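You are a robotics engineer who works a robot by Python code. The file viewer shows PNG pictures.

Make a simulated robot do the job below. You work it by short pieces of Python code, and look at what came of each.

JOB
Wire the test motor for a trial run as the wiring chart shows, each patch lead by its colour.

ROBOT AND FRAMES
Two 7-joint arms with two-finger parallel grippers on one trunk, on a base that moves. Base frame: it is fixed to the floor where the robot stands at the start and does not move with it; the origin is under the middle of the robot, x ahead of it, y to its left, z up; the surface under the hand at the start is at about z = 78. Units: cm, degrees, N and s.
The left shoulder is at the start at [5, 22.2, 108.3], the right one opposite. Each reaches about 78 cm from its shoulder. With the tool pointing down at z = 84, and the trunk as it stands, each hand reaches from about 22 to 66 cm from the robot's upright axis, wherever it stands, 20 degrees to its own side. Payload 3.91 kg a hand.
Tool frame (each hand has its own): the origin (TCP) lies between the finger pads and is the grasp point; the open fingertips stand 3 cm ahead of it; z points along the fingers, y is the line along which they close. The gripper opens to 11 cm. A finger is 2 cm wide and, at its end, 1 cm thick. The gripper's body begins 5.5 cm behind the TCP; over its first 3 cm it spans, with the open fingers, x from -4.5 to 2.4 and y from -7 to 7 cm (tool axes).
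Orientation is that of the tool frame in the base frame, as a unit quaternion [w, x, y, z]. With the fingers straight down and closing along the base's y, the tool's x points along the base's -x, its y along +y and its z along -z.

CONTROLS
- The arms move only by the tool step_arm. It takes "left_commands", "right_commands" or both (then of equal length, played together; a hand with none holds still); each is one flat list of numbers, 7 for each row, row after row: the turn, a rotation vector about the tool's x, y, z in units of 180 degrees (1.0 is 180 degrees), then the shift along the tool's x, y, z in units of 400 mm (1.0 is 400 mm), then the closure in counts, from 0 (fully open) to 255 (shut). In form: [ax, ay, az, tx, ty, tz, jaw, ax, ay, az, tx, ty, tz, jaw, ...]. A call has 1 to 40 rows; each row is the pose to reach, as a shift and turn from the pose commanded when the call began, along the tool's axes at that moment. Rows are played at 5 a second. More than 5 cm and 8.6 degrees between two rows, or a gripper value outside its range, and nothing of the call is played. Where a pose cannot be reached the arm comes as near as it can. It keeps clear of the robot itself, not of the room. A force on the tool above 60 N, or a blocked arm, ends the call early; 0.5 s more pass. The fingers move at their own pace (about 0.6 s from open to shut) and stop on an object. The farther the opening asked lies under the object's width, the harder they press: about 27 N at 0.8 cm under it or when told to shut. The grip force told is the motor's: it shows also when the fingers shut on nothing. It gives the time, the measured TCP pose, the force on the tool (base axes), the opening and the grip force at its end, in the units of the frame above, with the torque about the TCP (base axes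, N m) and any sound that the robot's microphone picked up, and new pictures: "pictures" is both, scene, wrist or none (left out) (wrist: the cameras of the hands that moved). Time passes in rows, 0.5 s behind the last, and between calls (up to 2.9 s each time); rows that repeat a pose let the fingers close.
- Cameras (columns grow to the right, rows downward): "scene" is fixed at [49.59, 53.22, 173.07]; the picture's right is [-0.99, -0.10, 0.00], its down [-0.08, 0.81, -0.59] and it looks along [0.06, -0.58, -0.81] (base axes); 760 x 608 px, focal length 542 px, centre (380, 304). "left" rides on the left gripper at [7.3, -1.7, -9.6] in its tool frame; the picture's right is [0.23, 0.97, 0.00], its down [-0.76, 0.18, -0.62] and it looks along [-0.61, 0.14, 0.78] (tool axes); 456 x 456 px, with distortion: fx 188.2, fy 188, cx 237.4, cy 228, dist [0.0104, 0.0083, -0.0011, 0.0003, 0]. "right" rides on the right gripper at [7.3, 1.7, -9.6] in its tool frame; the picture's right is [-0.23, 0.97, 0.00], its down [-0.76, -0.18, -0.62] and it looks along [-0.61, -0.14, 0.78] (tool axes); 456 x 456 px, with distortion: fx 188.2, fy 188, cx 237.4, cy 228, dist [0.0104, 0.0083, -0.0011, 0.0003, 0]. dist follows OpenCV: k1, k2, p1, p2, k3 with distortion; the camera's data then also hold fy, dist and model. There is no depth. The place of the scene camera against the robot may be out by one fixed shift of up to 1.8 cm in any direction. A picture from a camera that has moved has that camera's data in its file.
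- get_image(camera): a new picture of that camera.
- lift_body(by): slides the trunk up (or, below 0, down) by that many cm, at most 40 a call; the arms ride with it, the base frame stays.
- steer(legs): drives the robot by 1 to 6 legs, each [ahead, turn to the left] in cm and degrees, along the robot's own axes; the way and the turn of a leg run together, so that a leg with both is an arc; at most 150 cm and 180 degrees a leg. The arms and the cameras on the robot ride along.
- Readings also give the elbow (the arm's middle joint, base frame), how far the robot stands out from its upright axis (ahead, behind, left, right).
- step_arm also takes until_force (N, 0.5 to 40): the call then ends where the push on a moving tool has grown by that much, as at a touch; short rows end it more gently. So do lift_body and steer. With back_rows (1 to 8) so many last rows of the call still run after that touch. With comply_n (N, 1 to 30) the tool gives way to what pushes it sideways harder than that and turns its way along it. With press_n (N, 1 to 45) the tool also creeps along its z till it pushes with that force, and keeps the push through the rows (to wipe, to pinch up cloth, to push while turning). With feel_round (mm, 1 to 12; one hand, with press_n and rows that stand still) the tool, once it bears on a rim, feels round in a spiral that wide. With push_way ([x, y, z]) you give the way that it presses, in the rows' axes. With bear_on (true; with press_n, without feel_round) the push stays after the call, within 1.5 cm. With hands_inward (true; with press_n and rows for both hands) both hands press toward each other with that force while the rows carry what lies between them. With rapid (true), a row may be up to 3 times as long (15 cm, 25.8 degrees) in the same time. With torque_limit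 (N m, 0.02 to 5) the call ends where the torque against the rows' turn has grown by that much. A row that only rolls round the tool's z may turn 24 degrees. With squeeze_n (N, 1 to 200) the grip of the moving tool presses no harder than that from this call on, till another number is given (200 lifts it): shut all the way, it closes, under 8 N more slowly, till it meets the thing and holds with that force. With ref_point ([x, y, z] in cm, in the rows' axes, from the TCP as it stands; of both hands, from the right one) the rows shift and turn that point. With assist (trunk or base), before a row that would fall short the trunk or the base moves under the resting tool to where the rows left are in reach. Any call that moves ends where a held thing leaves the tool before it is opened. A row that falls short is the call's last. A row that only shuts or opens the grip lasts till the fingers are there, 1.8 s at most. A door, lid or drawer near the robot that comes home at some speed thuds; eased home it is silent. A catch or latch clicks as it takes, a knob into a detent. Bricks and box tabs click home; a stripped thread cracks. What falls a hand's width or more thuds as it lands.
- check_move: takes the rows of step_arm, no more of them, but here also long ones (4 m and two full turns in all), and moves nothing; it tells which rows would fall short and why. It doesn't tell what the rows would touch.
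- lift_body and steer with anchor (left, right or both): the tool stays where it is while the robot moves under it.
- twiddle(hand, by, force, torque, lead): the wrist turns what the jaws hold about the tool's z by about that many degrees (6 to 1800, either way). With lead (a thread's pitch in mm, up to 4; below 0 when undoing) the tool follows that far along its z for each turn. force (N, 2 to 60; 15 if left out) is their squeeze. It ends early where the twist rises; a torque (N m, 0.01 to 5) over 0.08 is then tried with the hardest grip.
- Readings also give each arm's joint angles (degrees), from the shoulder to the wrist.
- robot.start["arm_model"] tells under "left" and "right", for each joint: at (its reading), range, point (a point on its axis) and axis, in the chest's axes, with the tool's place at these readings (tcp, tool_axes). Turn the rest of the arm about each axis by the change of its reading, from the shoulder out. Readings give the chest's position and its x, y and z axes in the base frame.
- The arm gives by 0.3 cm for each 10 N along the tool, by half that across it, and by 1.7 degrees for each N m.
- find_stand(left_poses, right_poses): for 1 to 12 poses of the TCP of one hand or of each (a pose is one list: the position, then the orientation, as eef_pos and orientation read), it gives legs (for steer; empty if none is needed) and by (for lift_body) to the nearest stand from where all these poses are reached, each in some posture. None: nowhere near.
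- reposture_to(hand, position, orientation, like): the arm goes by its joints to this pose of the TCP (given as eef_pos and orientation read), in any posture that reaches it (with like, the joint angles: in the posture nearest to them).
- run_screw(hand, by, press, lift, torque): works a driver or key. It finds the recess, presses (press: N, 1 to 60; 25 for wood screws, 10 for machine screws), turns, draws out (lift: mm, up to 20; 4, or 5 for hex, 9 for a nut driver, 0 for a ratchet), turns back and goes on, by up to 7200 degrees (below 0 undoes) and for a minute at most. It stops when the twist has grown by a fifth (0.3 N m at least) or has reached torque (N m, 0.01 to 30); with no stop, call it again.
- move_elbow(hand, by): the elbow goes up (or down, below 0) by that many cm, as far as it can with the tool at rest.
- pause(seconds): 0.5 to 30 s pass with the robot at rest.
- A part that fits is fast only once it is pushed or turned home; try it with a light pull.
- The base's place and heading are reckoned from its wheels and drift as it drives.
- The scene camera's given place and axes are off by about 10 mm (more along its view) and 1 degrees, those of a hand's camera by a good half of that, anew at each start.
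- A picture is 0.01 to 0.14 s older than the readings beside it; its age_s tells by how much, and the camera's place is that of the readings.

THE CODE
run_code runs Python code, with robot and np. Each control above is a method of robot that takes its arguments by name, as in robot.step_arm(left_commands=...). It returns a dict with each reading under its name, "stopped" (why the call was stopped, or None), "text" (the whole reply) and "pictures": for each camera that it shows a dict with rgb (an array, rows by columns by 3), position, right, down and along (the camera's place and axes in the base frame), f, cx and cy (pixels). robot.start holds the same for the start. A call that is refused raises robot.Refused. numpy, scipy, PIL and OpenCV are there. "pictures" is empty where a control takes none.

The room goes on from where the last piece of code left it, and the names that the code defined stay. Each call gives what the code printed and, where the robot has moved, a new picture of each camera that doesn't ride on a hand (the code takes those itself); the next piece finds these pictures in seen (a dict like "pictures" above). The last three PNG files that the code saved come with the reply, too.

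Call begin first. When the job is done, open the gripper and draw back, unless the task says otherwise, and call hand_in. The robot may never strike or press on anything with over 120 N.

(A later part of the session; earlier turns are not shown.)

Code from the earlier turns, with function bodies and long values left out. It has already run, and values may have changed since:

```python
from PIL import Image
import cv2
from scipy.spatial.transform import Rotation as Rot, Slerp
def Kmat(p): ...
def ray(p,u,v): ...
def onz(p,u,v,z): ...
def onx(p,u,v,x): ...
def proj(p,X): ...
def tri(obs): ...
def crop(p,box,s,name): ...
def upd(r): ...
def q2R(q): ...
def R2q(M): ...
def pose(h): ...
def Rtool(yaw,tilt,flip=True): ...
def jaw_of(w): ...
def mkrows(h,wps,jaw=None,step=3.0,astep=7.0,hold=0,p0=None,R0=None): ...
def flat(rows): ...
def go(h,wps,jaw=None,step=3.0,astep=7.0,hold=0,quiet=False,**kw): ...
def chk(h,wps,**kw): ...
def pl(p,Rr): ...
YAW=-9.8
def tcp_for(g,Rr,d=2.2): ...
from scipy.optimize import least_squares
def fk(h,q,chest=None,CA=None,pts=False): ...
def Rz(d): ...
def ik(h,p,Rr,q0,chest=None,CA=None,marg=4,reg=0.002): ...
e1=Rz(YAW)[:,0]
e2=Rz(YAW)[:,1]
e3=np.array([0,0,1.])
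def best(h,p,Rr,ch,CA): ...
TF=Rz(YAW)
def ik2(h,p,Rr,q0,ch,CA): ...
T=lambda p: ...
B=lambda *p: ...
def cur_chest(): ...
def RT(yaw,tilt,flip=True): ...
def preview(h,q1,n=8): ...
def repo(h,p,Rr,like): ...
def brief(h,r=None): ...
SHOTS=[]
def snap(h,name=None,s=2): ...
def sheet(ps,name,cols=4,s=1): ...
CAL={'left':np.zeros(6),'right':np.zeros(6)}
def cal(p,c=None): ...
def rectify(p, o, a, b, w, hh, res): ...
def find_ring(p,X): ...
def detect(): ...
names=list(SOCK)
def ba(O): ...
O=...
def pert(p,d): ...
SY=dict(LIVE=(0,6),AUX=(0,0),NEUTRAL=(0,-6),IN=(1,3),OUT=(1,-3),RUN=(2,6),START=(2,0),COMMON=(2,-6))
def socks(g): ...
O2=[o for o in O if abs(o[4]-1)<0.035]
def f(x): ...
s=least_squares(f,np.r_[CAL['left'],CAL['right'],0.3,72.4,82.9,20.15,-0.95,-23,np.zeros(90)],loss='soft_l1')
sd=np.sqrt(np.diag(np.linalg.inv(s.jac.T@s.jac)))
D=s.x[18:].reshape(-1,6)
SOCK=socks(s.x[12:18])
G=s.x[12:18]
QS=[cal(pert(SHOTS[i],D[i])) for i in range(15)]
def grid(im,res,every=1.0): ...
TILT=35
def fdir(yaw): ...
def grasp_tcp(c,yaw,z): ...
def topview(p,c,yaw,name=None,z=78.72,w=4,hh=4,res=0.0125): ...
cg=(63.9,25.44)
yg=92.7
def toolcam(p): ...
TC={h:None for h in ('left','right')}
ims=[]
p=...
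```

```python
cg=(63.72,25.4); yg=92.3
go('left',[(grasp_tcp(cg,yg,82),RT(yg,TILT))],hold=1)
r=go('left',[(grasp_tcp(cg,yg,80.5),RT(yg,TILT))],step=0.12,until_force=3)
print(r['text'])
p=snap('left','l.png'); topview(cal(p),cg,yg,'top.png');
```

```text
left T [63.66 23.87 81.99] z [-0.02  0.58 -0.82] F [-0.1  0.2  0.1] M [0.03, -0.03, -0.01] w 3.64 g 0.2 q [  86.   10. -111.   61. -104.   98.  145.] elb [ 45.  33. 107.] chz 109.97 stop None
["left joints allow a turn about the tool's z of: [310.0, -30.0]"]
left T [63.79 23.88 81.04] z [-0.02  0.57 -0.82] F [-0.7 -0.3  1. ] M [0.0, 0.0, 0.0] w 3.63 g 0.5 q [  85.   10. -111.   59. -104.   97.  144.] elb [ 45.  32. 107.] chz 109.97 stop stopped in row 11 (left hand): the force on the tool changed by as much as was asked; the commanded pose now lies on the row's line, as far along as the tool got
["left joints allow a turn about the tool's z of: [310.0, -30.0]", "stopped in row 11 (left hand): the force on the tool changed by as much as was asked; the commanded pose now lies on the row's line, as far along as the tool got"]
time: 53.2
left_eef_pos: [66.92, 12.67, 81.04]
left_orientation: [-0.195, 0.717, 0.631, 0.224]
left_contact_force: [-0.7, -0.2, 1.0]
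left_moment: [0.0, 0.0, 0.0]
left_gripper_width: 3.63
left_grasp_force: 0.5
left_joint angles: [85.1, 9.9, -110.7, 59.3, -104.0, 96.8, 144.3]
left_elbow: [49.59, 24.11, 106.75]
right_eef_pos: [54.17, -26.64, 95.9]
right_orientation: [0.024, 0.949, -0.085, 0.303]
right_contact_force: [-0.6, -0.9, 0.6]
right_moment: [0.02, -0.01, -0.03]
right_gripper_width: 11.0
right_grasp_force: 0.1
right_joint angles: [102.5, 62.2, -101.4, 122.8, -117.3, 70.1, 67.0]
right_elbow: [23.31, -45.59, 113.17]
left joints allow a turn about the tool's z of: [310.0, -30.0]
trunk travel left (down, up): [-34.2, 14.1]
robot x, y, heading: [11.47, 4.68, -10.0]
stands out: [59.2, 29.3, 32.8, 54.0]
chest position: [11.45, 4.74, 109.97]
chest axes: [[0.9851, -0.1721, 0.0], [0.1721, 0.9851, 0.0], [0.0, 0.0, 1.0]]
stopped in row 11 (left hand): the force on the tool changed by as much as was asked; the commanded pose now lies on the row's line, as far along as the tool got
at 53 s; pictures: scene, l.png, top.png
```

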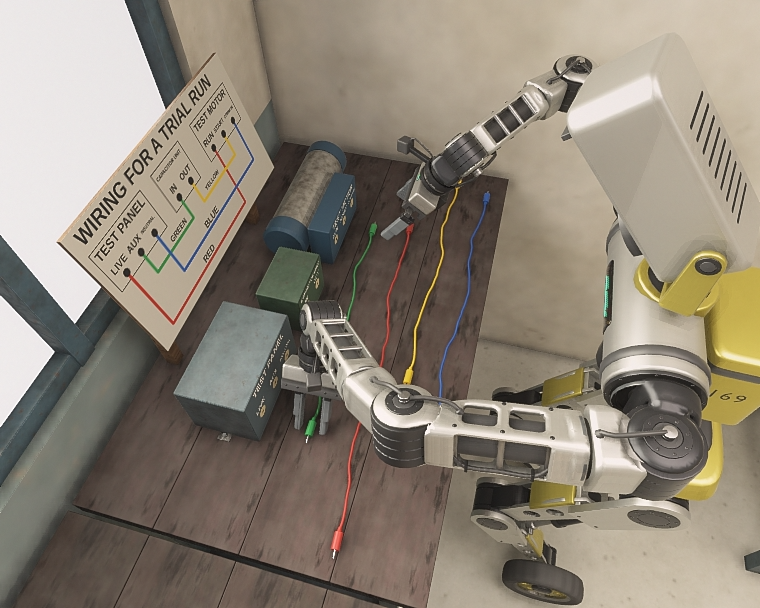

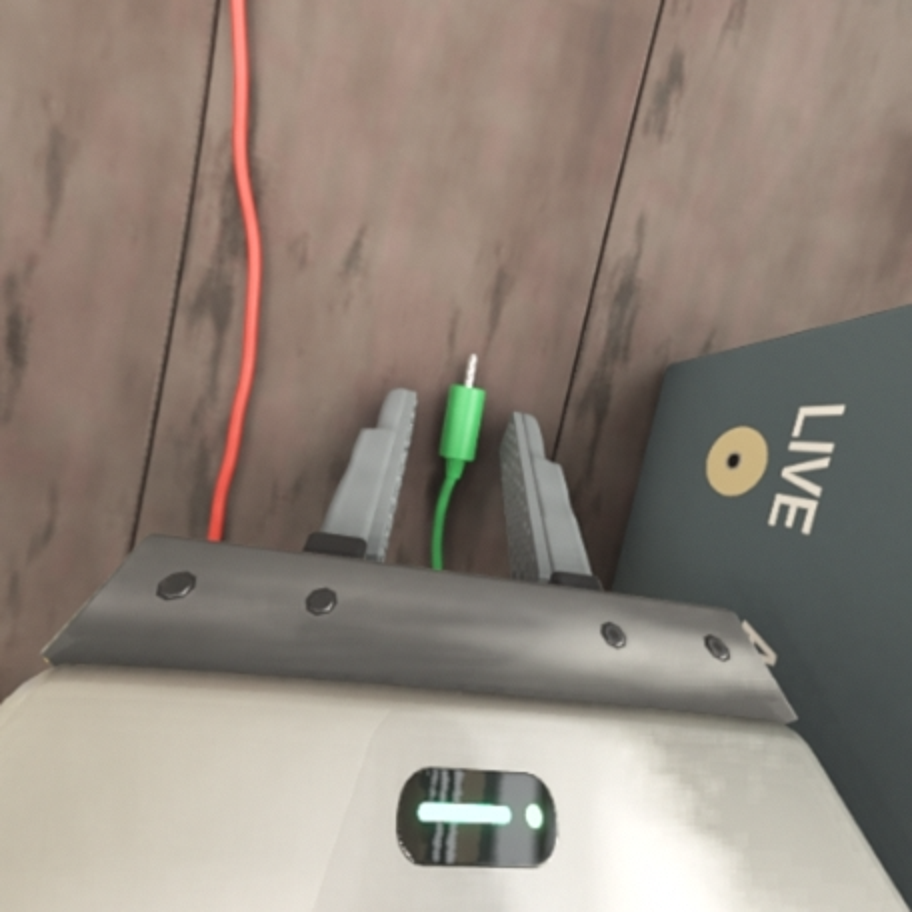

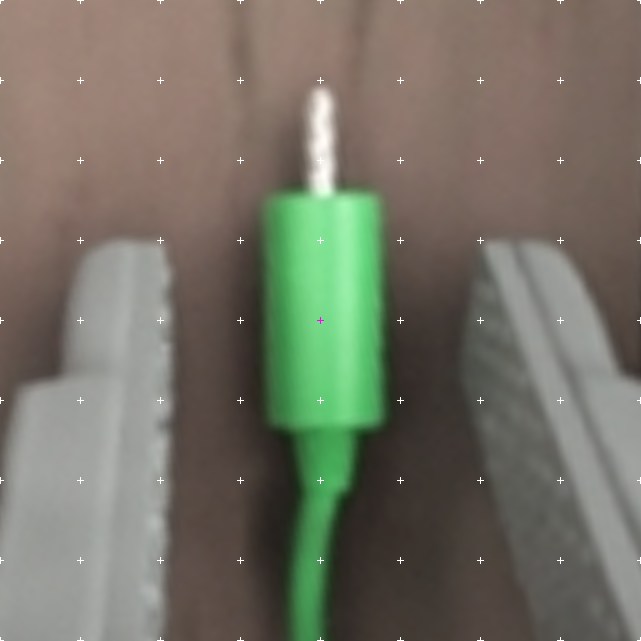

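```python
def rel(h,d,**kw):
    p,Rr=pose(h); return go(h,[(p+TF@np.array(d,float),Rr)],**kw)
def grip(h,w,n=4,**kw):
    p,Rr=pose(h); return go(h,[(p,Rr)],jaw=jaw_of(w),hold=n,**kw)
def toolview(p,name=None,zrel=-2.41,res=0.01,c=1.6,w=2.5,hh=4):
    # view of the plug's axis plane in the tool frame (forward = up)
    o=dict(TC[p['hand']]); o['rgb']=p['rgb']; t=np.radians(TILT)
    f=np.array([np.cos(t),0,np.sin(t)]); up=np.array([np.sin(t),0,-np.cos(t)])
    im=grid(rectify(o,f*c+up*zrel,np.array([0,1.,0]),-f,w,hh,res)[0],res)
    if name: Image.fromarray(im).save(name)
    return im
rel('left',(0,0,0.08),quiet=True)
grip('left',1.8,1,quiet=True)
grip('left',0)
a=toolview(snap('left'),c=2)
rel('left',(0,0,3),step=1,hold=1)
b=toolview(snap('left','l.png'),c=2)
Image.fromarray(np.hstack([a,b])).save('top.png')
```

```text
left T [63.76 23.77 81.17] z [-0.02  0.57 -0.82] F [0.2 0.1 0.1] M [0.02, -0.02, 0.01] w 1.27 g 26.3 q [  85.   10. -111.   60. -104.   97.  144.] elb [ 45.  32. 107.] chz 109.97 stop None
["left joints allow a turn about the tool's z of: [310.0, -30.0]"]
left T [63.78 23.79 84.06] z [-0.02  0.57 -0.82] F [ 0.6 -0.8 -0.5] M [0.01, 0.0, -0.01] w 1.27 g 26.7 q [  88.   11. -109.   62. -103.  100.  144.] elb [ 45.  33. 108.] chz 109.97 stop None
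["left joints allow a turn about the tool's z of: [310.0, -30.0]"]
at 58 s; pictures: scene, l.png, top.png
```

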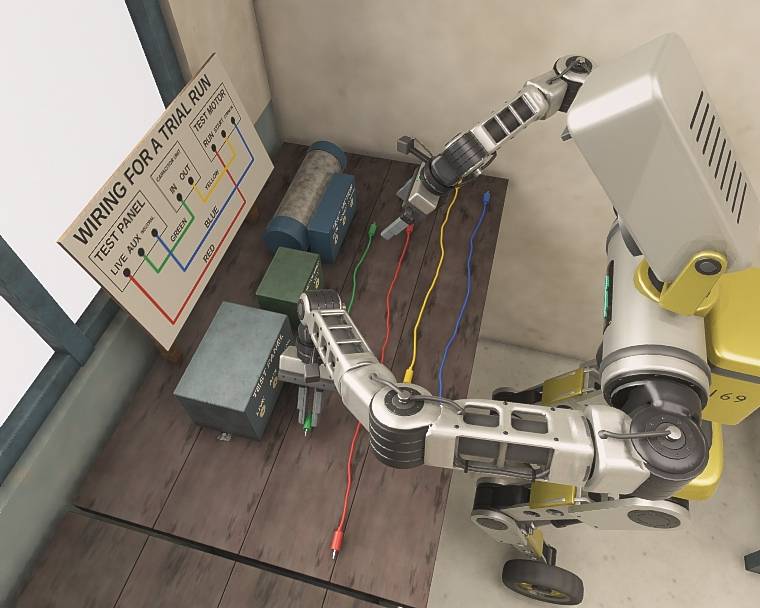

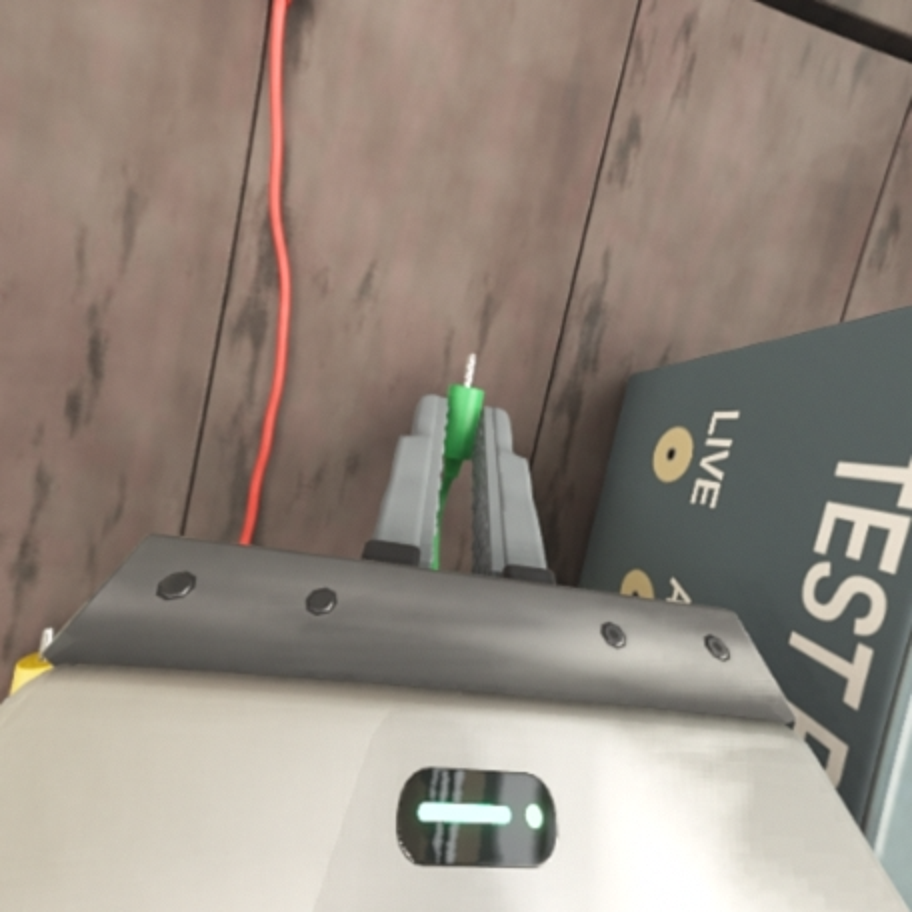

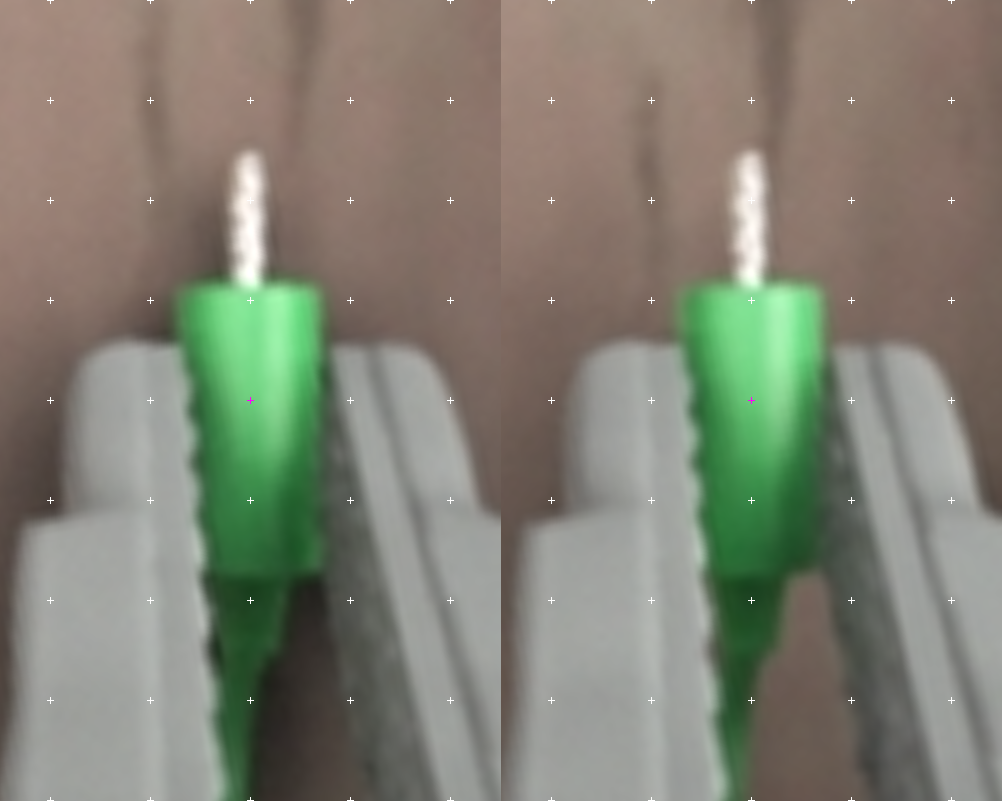

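```python
SYAW=G[0]; n1=fdir(SYAW); n2=Rz(90)@n1
def loc(p,use=None):
    # refine camera pose on the rings seen; returns the tool pose in the socket map
    obs=[]
    for n in (use or names):
        f=find_ring(p,SOCK[n])
        if f is not None and abs(f[2]-1)<0.05 and abs(f[1]-1.115)<0.04: obs.append((n,f[0]))
    def f(d):
        q=cal(pert(p,d)); return np.r_[np.concatenate([(proj(q,SOCK[n])-uv)/0.1 for n,uv in obs]+[np.zeros(0)]),d/np.array([.12]*3+[.15]*3)]
    s=least_squares(f,np.zeros(6)); q=cal(pert(p,s.x))
    o=TC[p['hand']]; Mt=np.stack([o['right'],o['down'],o['along']],1); Mw=np.stack([q['right'],q['down'],q['along']],1)
    Rr=Rot.from_matrix(Mw@Mt.T).as_matrix(); tcp=q['position']-Rr@o['position']
    return tcp,Rr,q,[n for n,_ in obs],s.x
def tipT(fw,zrel=-2.41,lat=0):
    t=np.radians(TILT); return np.array([np.cos(t),0,np.sin(t)])*fw+np.array([np.sin(t),0,-np.cos(t)])*zrel+np.array([0,lat,0])
def offs(h,sock,tip,name=None):
    p=snap(h,name); tcp,Rr,q,used,d=loc(p); e=tcp+Rr@tip-SOCK[sock]; p0,R0=pose(h); e0=p0+R0@tip-SOCK[sock]
    E=np.array([e@n1,e@n2,e[2]]); print('tip-socket by camera',E,'by reading',np.array([e0@n1,e0@n2,e0[2]]),used)
    return E,p
tip=tipT(4.48); RI=RT(SYAW,TILT)
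go('left',[(B(61.5,22,85.4),RT(50,TILT)),(SOCK['AUX']-3*n1-RI@tip,RI)],astep=5,hold=1)
E,p=offs('left','AUX',tip,'l.png')
toolview(p,'top.png',c=2);
```

```text
left T [64.72 20.07 85.32] z [ 0.57  0.01 -0.82] F [0.4 0.6 0. ] M [-0.01, 0.05, 0.01] w 1.27 g 27.5 q [  98.   32. -119.  101. -126.   57.   86.] elb [ 42.  43. 113.] chz 110.13 stop None
["left joints allow a turn about the tool's z of: [270.0, -130.0]"]
tip-socket by camera [-2.93 -0.08 -0.03] by reading [-3.05  0.04 -0.07] ['LIVE', 'AUX', 'NEUTRAL', 'IN']
at 62 s; pictures: scene, l.png, top.png
```

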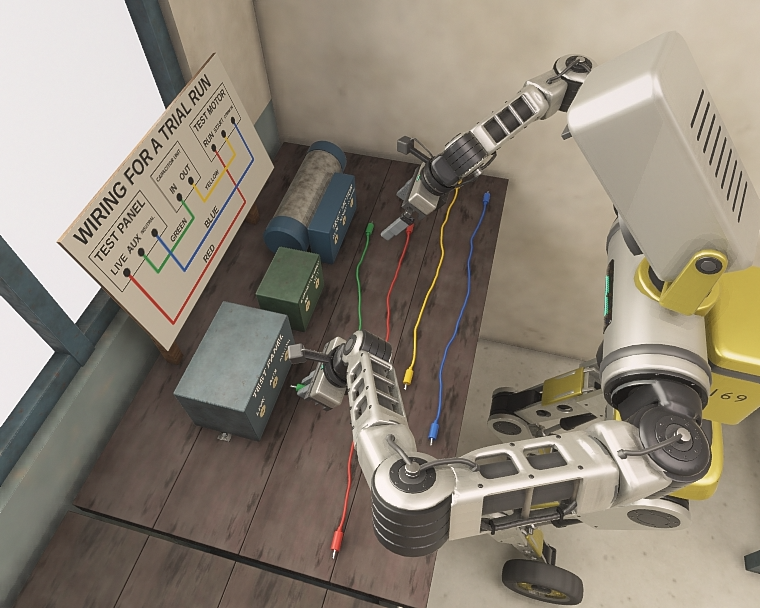

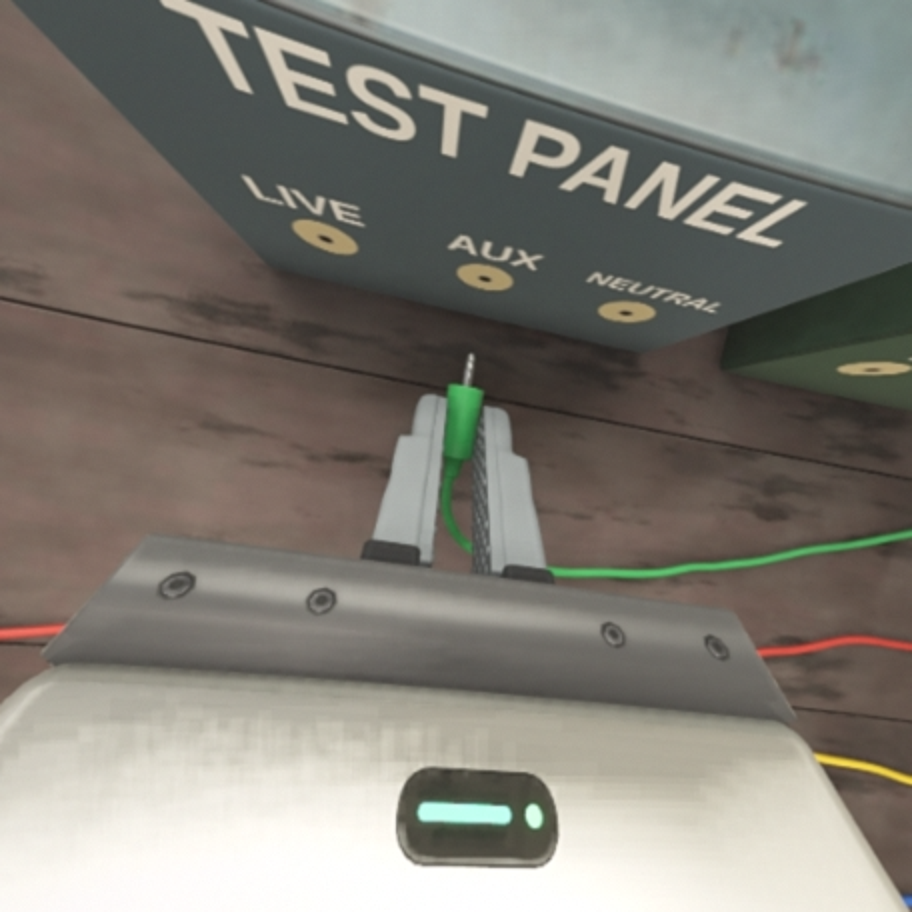

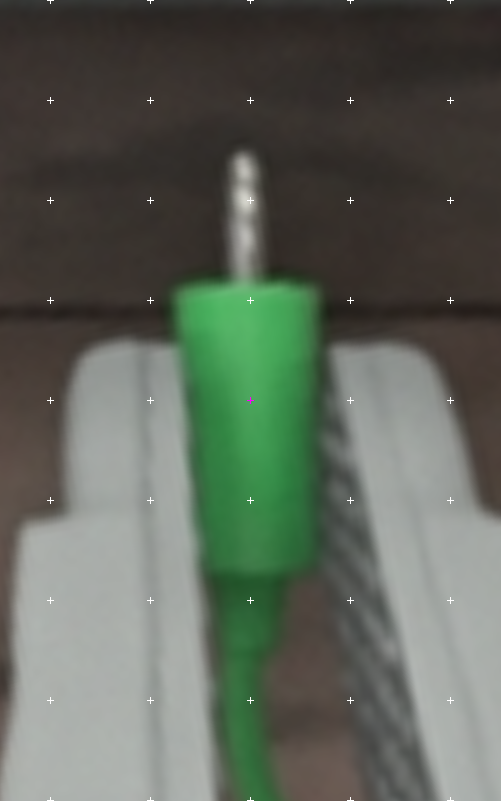

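```python
def relS(h,d,**kw):
    p,Rr=pose(h); return go(h,[(p+d[0]*n1+d[1]*n2+d[2]*e3,Rr)],**kw)
tip=tipT(4.48,lat=-0.03)
relS('left',(2.5,0.04,0.03),step=1,hold=1)
E,p=offs('left','AUX',tip,'l.png')
toolview(p,'top.png',c=3);
```

```text
left T [67.38 19.94 85.44] z [ 0.57  0.   -0.82] F [-0.7 -0.7  0.8] M [0.01, -0.06, -0.05] w 1.27 g 27.4 q [  97.   30. -118.   94. -123.   54.   82.] elb [ 42.  42. 113.] chz 110.13 stop None
["left joints allow a turn about the tool's z of: [270.0, -130.0]"]
tip-socket by camera [-0.39 -0.08 -0.04] by reading [-0.4  -0.09  0.04] ['LIVE', 'AUX', 'NEUTRAL']
at 63 s; pictures: scene, l.png, top.png
```

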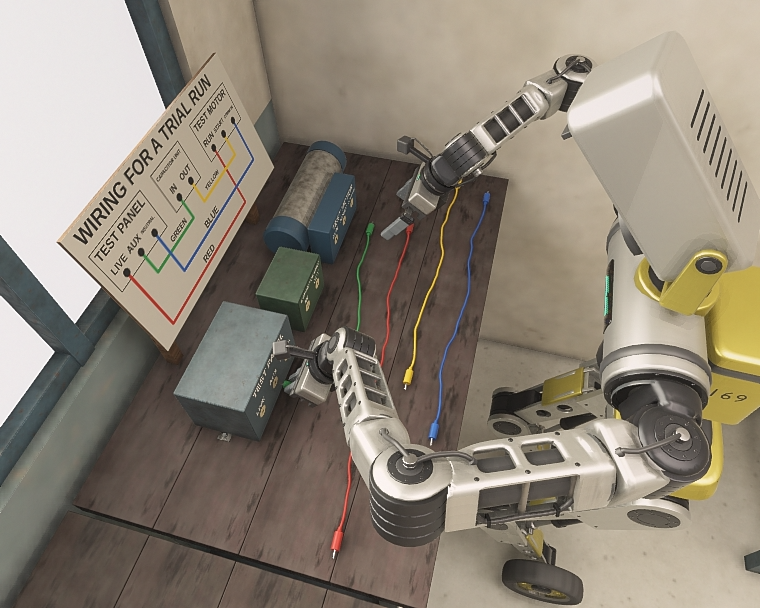

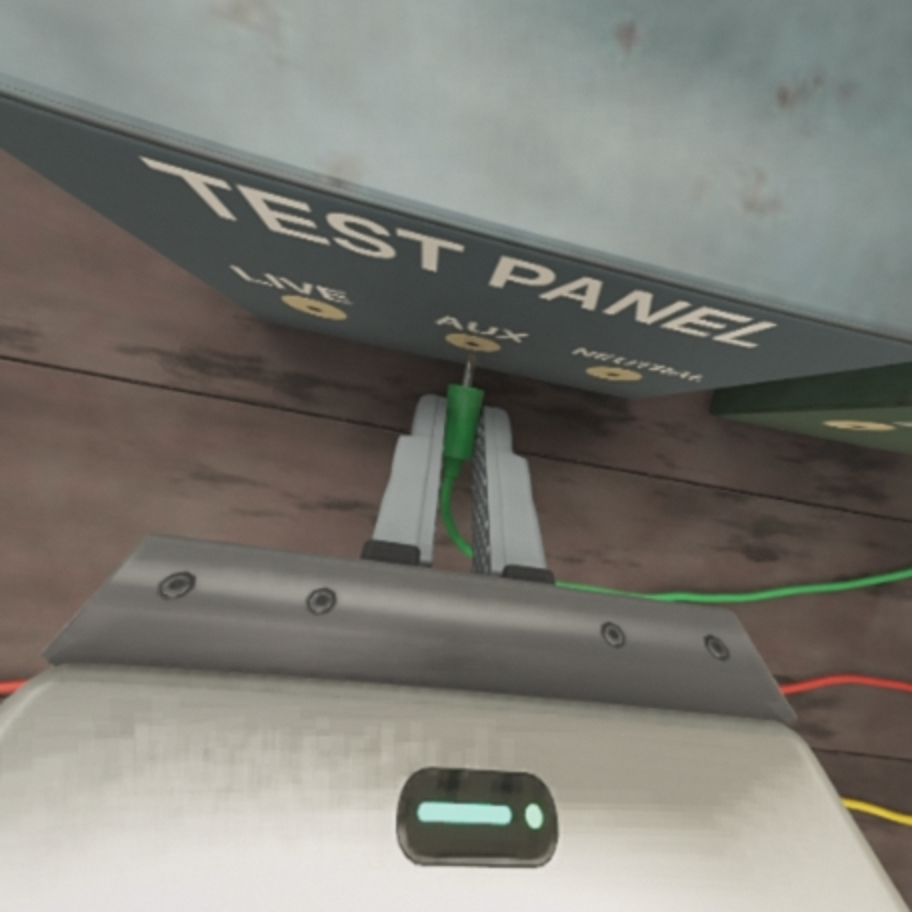

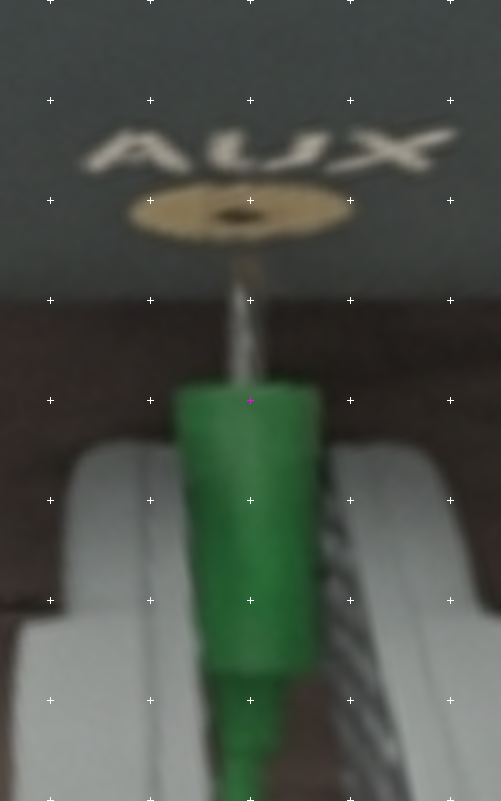

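```python
relS('left',(0,0.07,0.02),quiet=True)
r=relS('left',(1.8,0,0),step=0.08,until_force=6)
E,p=offs('left','AUX',tip,'l.png')
toolview(p,'top.png',c=3);
```

```text
left T [68.61 20.14 85.41] z [ 0.57  0.01 -0.82] F [-0.2 -0.5 -1.1] M [0.01, 0.06, -0.03] w 1.27 g 27.0 q [  97.   29. -117.   91. -122.   54.   79.] elb [ 42.  42. 112.] chz 110.13 stop stopped in row 20 (left hand): the force on the tool changed by as much as was asked; the commanded pose now lies on the row's line, as far along as the tool got
["left joints allow a turn about the tool's z of: [260.0, -130.0]", "stopped in row 20 (left hand): the force on the tool changed by as much as was asked; the commanded pose now lies on the row's line, as far along as the tool got"]
tip-socket by camera [0.75 0.14 0.04] by reading [0.84 0.11 0.01] []
at 68 s; pictures: scene, l.png, top.png
```

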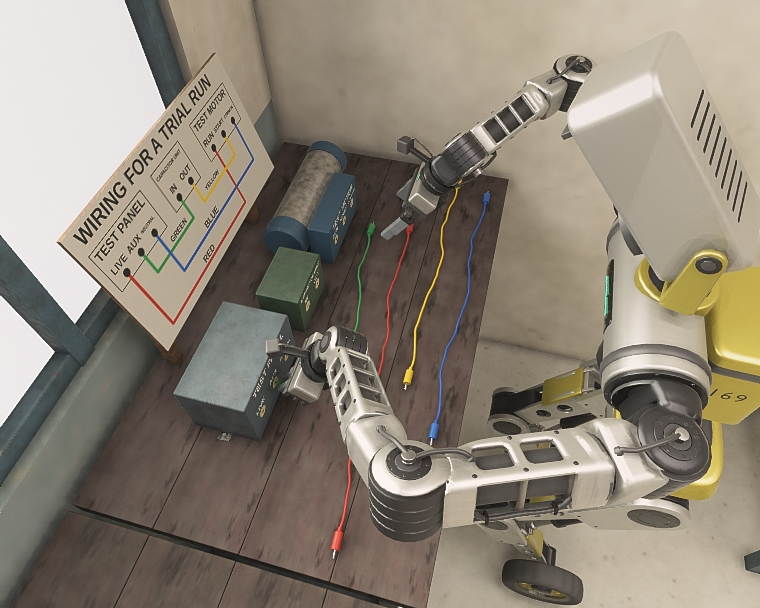

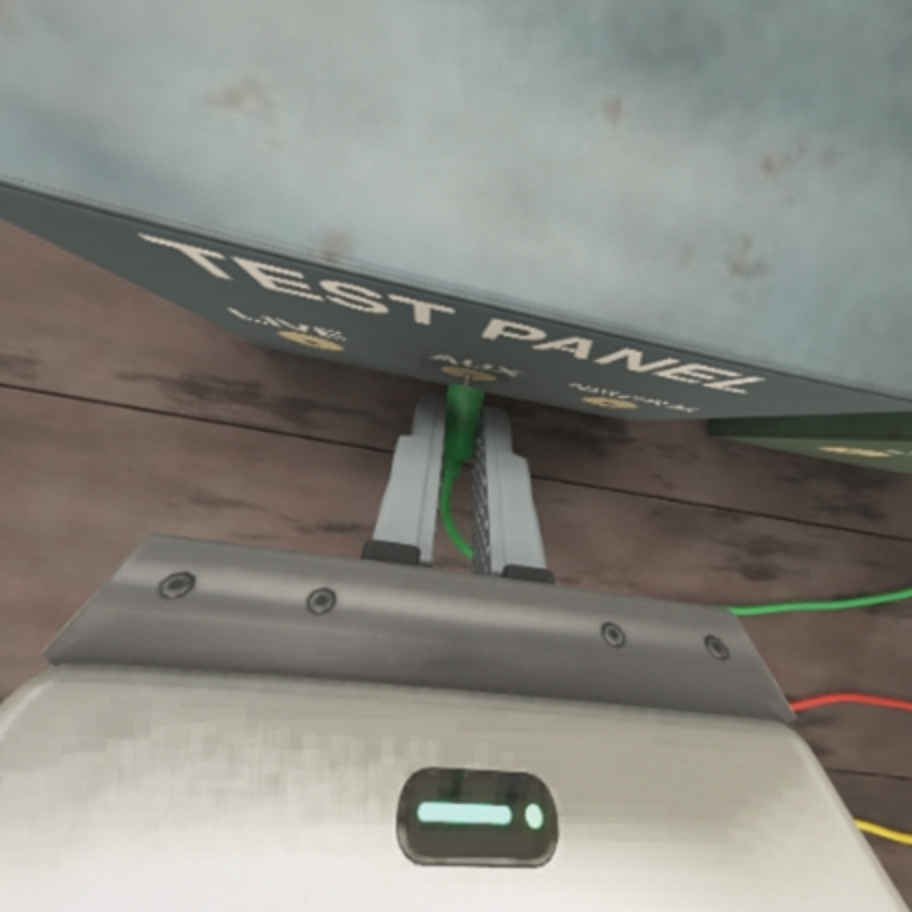

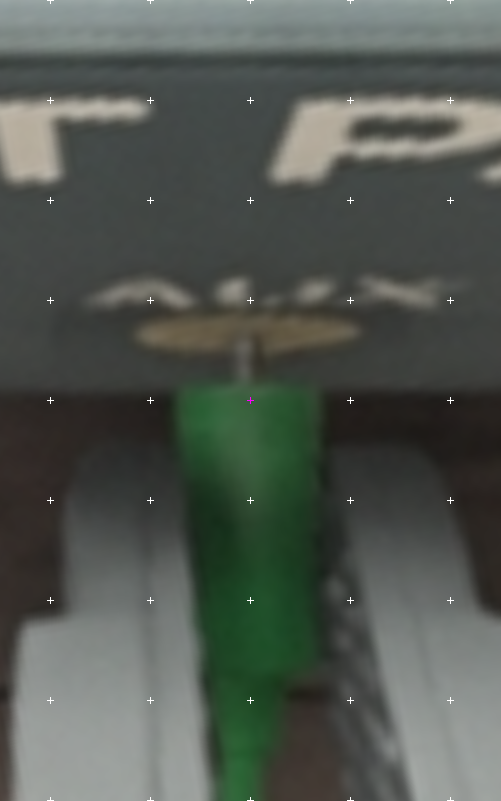

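```python
r=relS('left',(1.1,0,0),step=0.06,until_force=20)
E,p=offs('left','AUX',tip,'l.png')
toolview(p,'top.png',c=3);
```

```text
left T [69.18 20.09 85.41] z [ 0.56  0.01 -0.83] F [-12.4   1.    1.2] M [0.04, 0.23, 0.04] w 1.27 g 26.8 q [  96.   28. -117.   88. -120.   53.   77.] elb [ 43.  41. 112.] chz 110.16 stop None
["left joints allow a turn about the tool's z of: [260.0, -140.0]", 'heard: snap']
tip-socket by camera [ 1.38  0.14 -0.04] by reading [ 1.38  0.06 -0.03] []
at 72 s; pictures: scene, l.png, top.png
```

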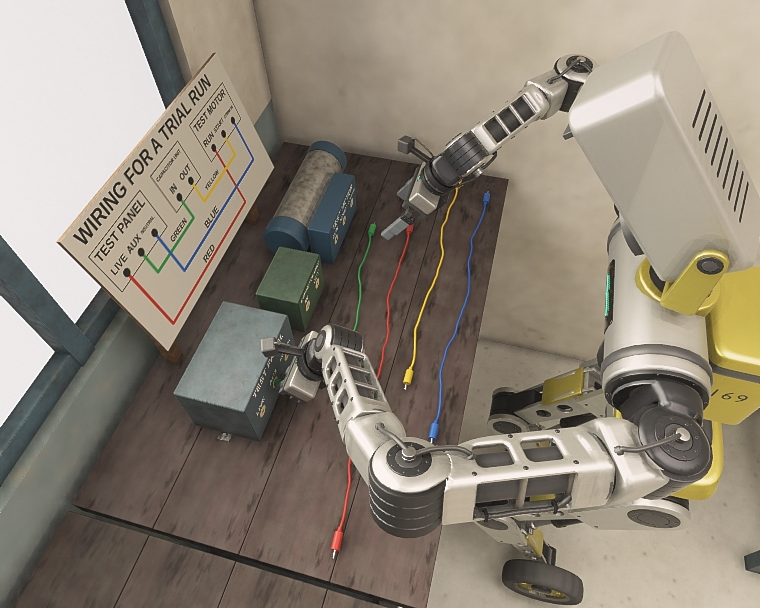

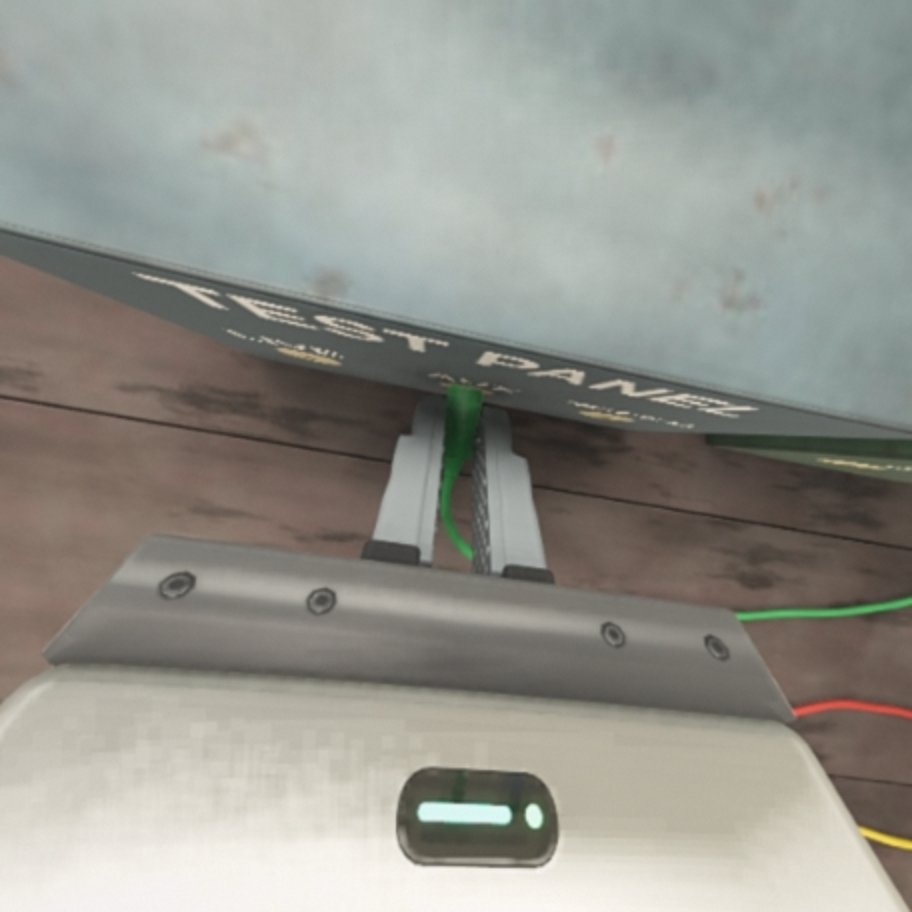

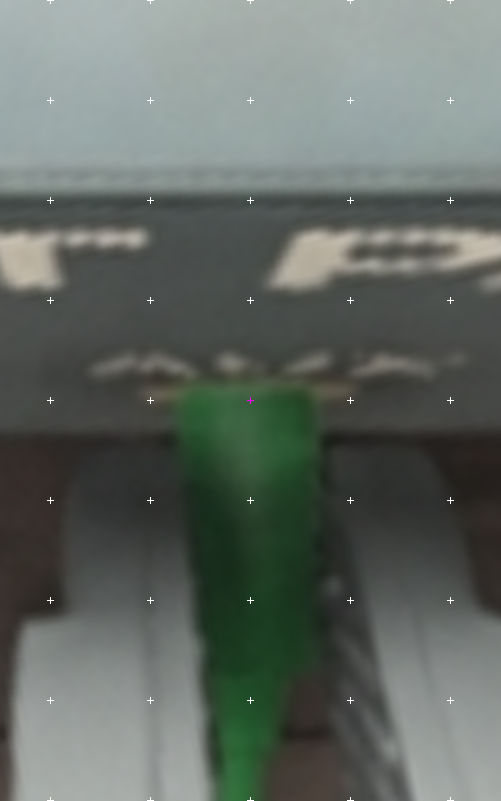

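```python
relS('left',(-0.36,0,0),step=0.15,hold=3)
relS('left',(-0.12,0,0),step=0.15,hold=4)
a=toolview(snap('left'),c=3)
relS('left',(0.08,0,0),step=0.15,hold=2)
grip('left',3.4,2)
relS('left',(-2,0,3),step=1,quiet=True)
relS('left',(-5,0,2),hold=1)
p=snap('left','l.png')
tcp,Rr,q,used,d=loc(p)
b=topview(q,T(SOCK['AUX'])[:2]-[1,0],SYAW,z=82.97,w=2.5,hh=4,res=0.01)
Image.fromarray(np.hstack([a,b])).save('top.png')
```

```text
left T [69.17 20.1  85.39] z [ 0.57  0.01 -0.82] F [-6.  -0.7 -0.3] M [0.03, 0.18, -0.02] w 1.27 g 27.0 q [  96.   28. -117.   89. -120.   53.   77.] elb [ 43.  42. 112.] chz 110.11 stop None
["left joints allow a turn about the tool's z of: [260.0, -140.0]"]
left T [69.17 20.1  85.39] z [ 0.57  0.01 -0.82] F [-3.1 -0.7 -1.2] M [0.0, 0.15, -0.03] w 1.27 g 26.7 q [  96.   28. -117.   89. -121.   53.   77.] elb [ 42.  41. 112.] chz 110.11 stop None
["left joints allow a turn about the tool's z of: [260.0, -140.0]"]
left T [69.16 20.09 85.39] z [ 0.57  0.01 -0.82] F [-3.  -0.6 -0.9] M [0.02, 0.15, -0.05] w 1.27 g 26.8 q [  96.   28. -117.   89. -121.   53.   77.] elb [ 42.  41. 112.] chz 110.11 stop None
["left joints allow a turn about the tool's z of: [260.0, -140.0]"]
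left T [69.36 20.15 85.5 ] z [ 0.57  0.   -0.82] F [-0.9  1.   0.6] M [0.04, 0.0, 0.01] w 3.34 g 0.1 q [  96.   28. -117.   89. -121.   53.   78.] elb [ 42.  41. 112.] chz 110.11 stop None
["left joints allow a turn about the tool's z of: [260.0, -140.0]"]
left T [62.25 20.07 90.37] z [ 0.57  0.   -0.82] F [0.6 1.  0.5] M [0.02, -0.03, 0.03] w 3.34 g 0.1 q [ 104.   36. -115.  109. -122.   63.   86.] elb [ 40.  45. 116.] chz 110.38 stop None
["left joints allow a turn about the tool's z of: [270.0, -130.0]"]
at 78 s; pictures: scene, l.png, top.png
```

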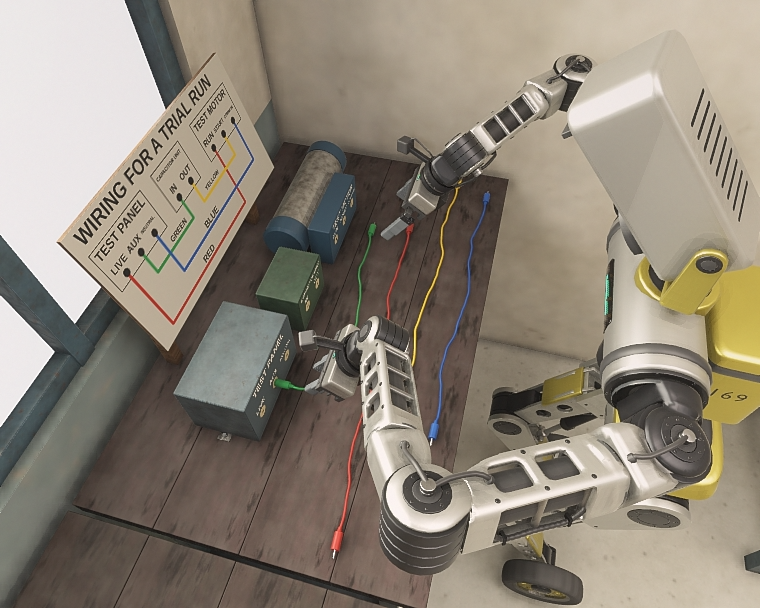

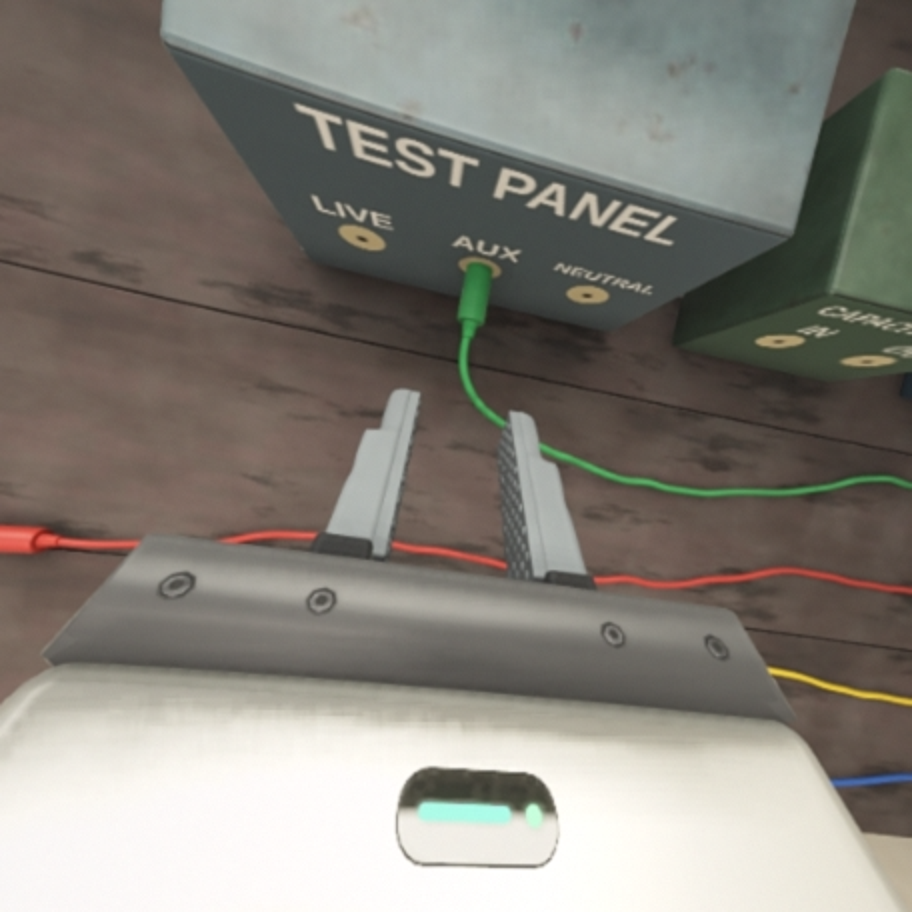

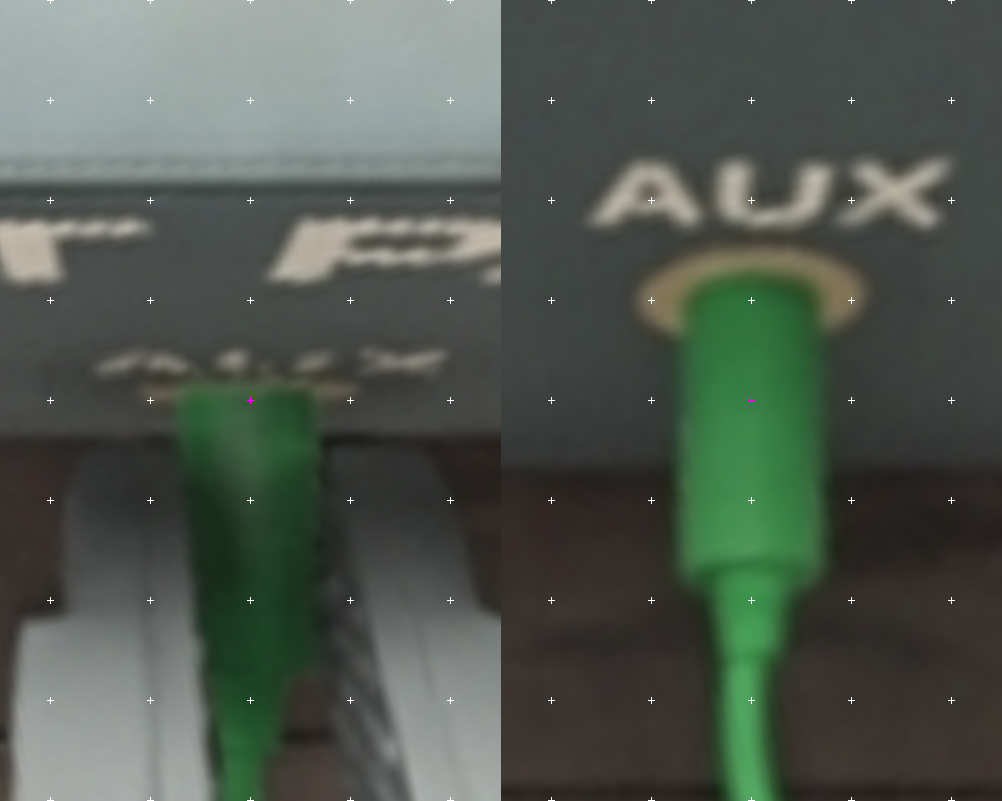

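```python
go('left',[(B(54,32,96),RT(0,35))],quiet=True)
go('right',[(B(62,-20,92),RT(-45,35))],hold=1)
p=snap('right','r.png'); tcp,Rr,q,used,d=loc(p); print(used,d)
topview(q,(64,-24),0,'top.png',w=10,hh=10,res=0.02);
print('body half width', onx(TC['right'],14,362,2.4),onx(TC['right'],446,313,2.4))
```

```text
right T [ 61.91 -20.01  92.18] z [ 0.41 -0.41 -0.82] F [-0.7 -0.3  0. ] M [-0.01, -0.01, -0.01] w 11.0 g 0.0 q [  96.   46. -102.  105. -122.   90.  106.] elb [ 37. -35. 112.] chz 110.47 stop None
["right joints allow a turn about the tool's z of: [70.0, -290.0]"]
['RUN', 'START', 'COMMON'] [-0.05  0.03  0.02 -0.    0.01 -0.01]
body half width [ 2.4  -5.04 -7.57] [ 2.4   5.43 -7.6 ]
at 81 s; pictures: scene, r.png, top.png
```

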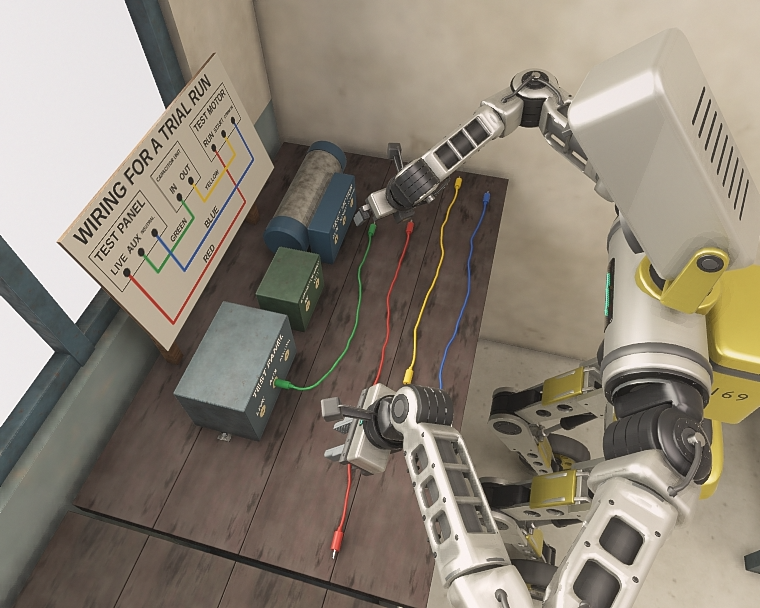

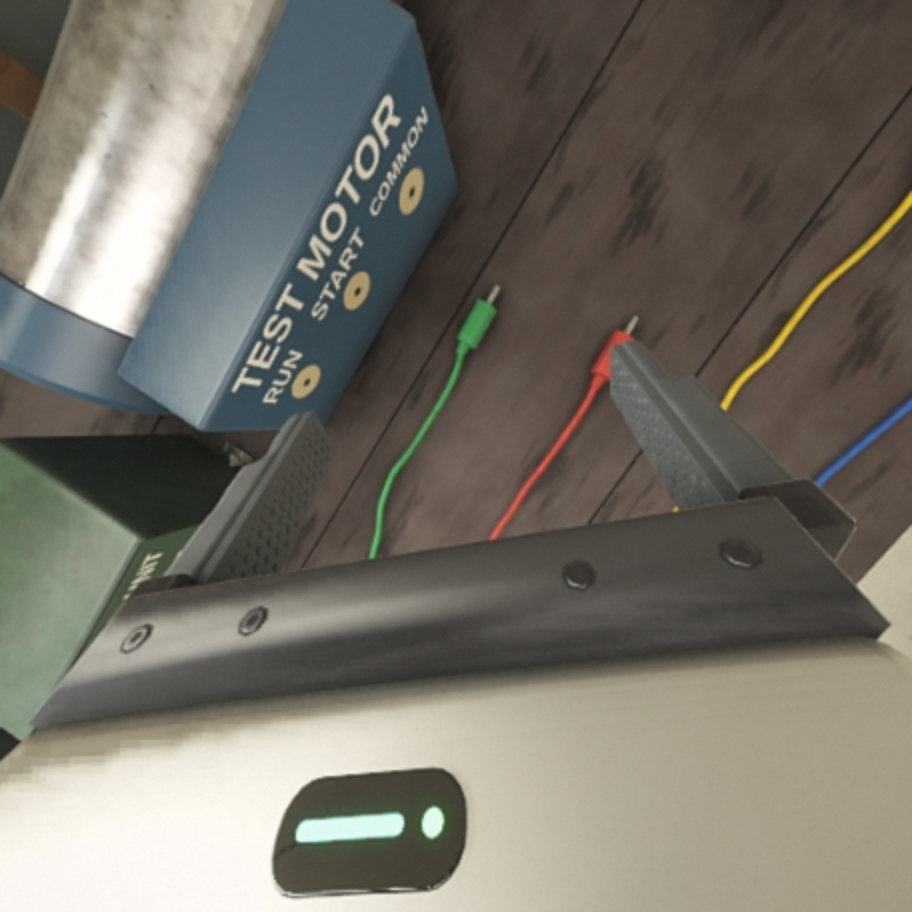

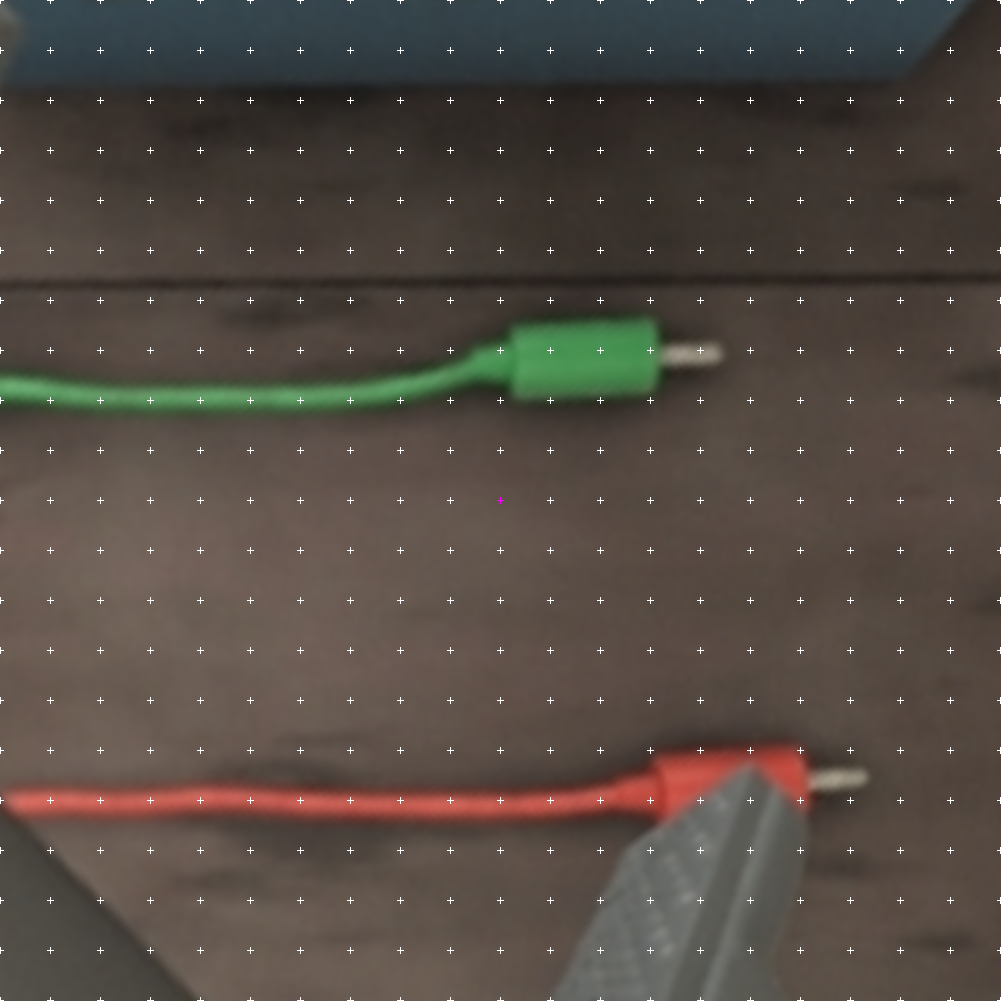

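```python
cg=(66.8,-25.7); yg=-76
grip('right',3.4,2,quiet=True)
go('right',[(grasp_tcp(cg,yg,90),RT(yg,TILT))],quiet=True)
go('right',[(grasp_tcp(cg,yg,84),RT(yg,TILT))],step=0.5,until_force=4)
p=snap('right','r.png'); tcp,Rr,q,used,d=loc(p); print(used,d); topview(q,cg,yg,'top.png');
```

```text
right T [ 66.37 -24.05  84.06] z [ 0.14 -0.56 -0.82] F [-1.3  0.6  0.3] M [0.0, -0.02, 0.01] w 3.41 g 0.0 q [  84.   33. -102.   73. -121.   91.  121.] elb [ 41. -30. 107.] chz 110.47 stop None
["right joints allow a turn about the tool's z of: [50.0, -290.0]"]
['START', 'COMMON'] [-0.11 -0.01  0.02  0.01 -0.   -0.02]
at 87 s; pictures: scene, r.png, top.png
```

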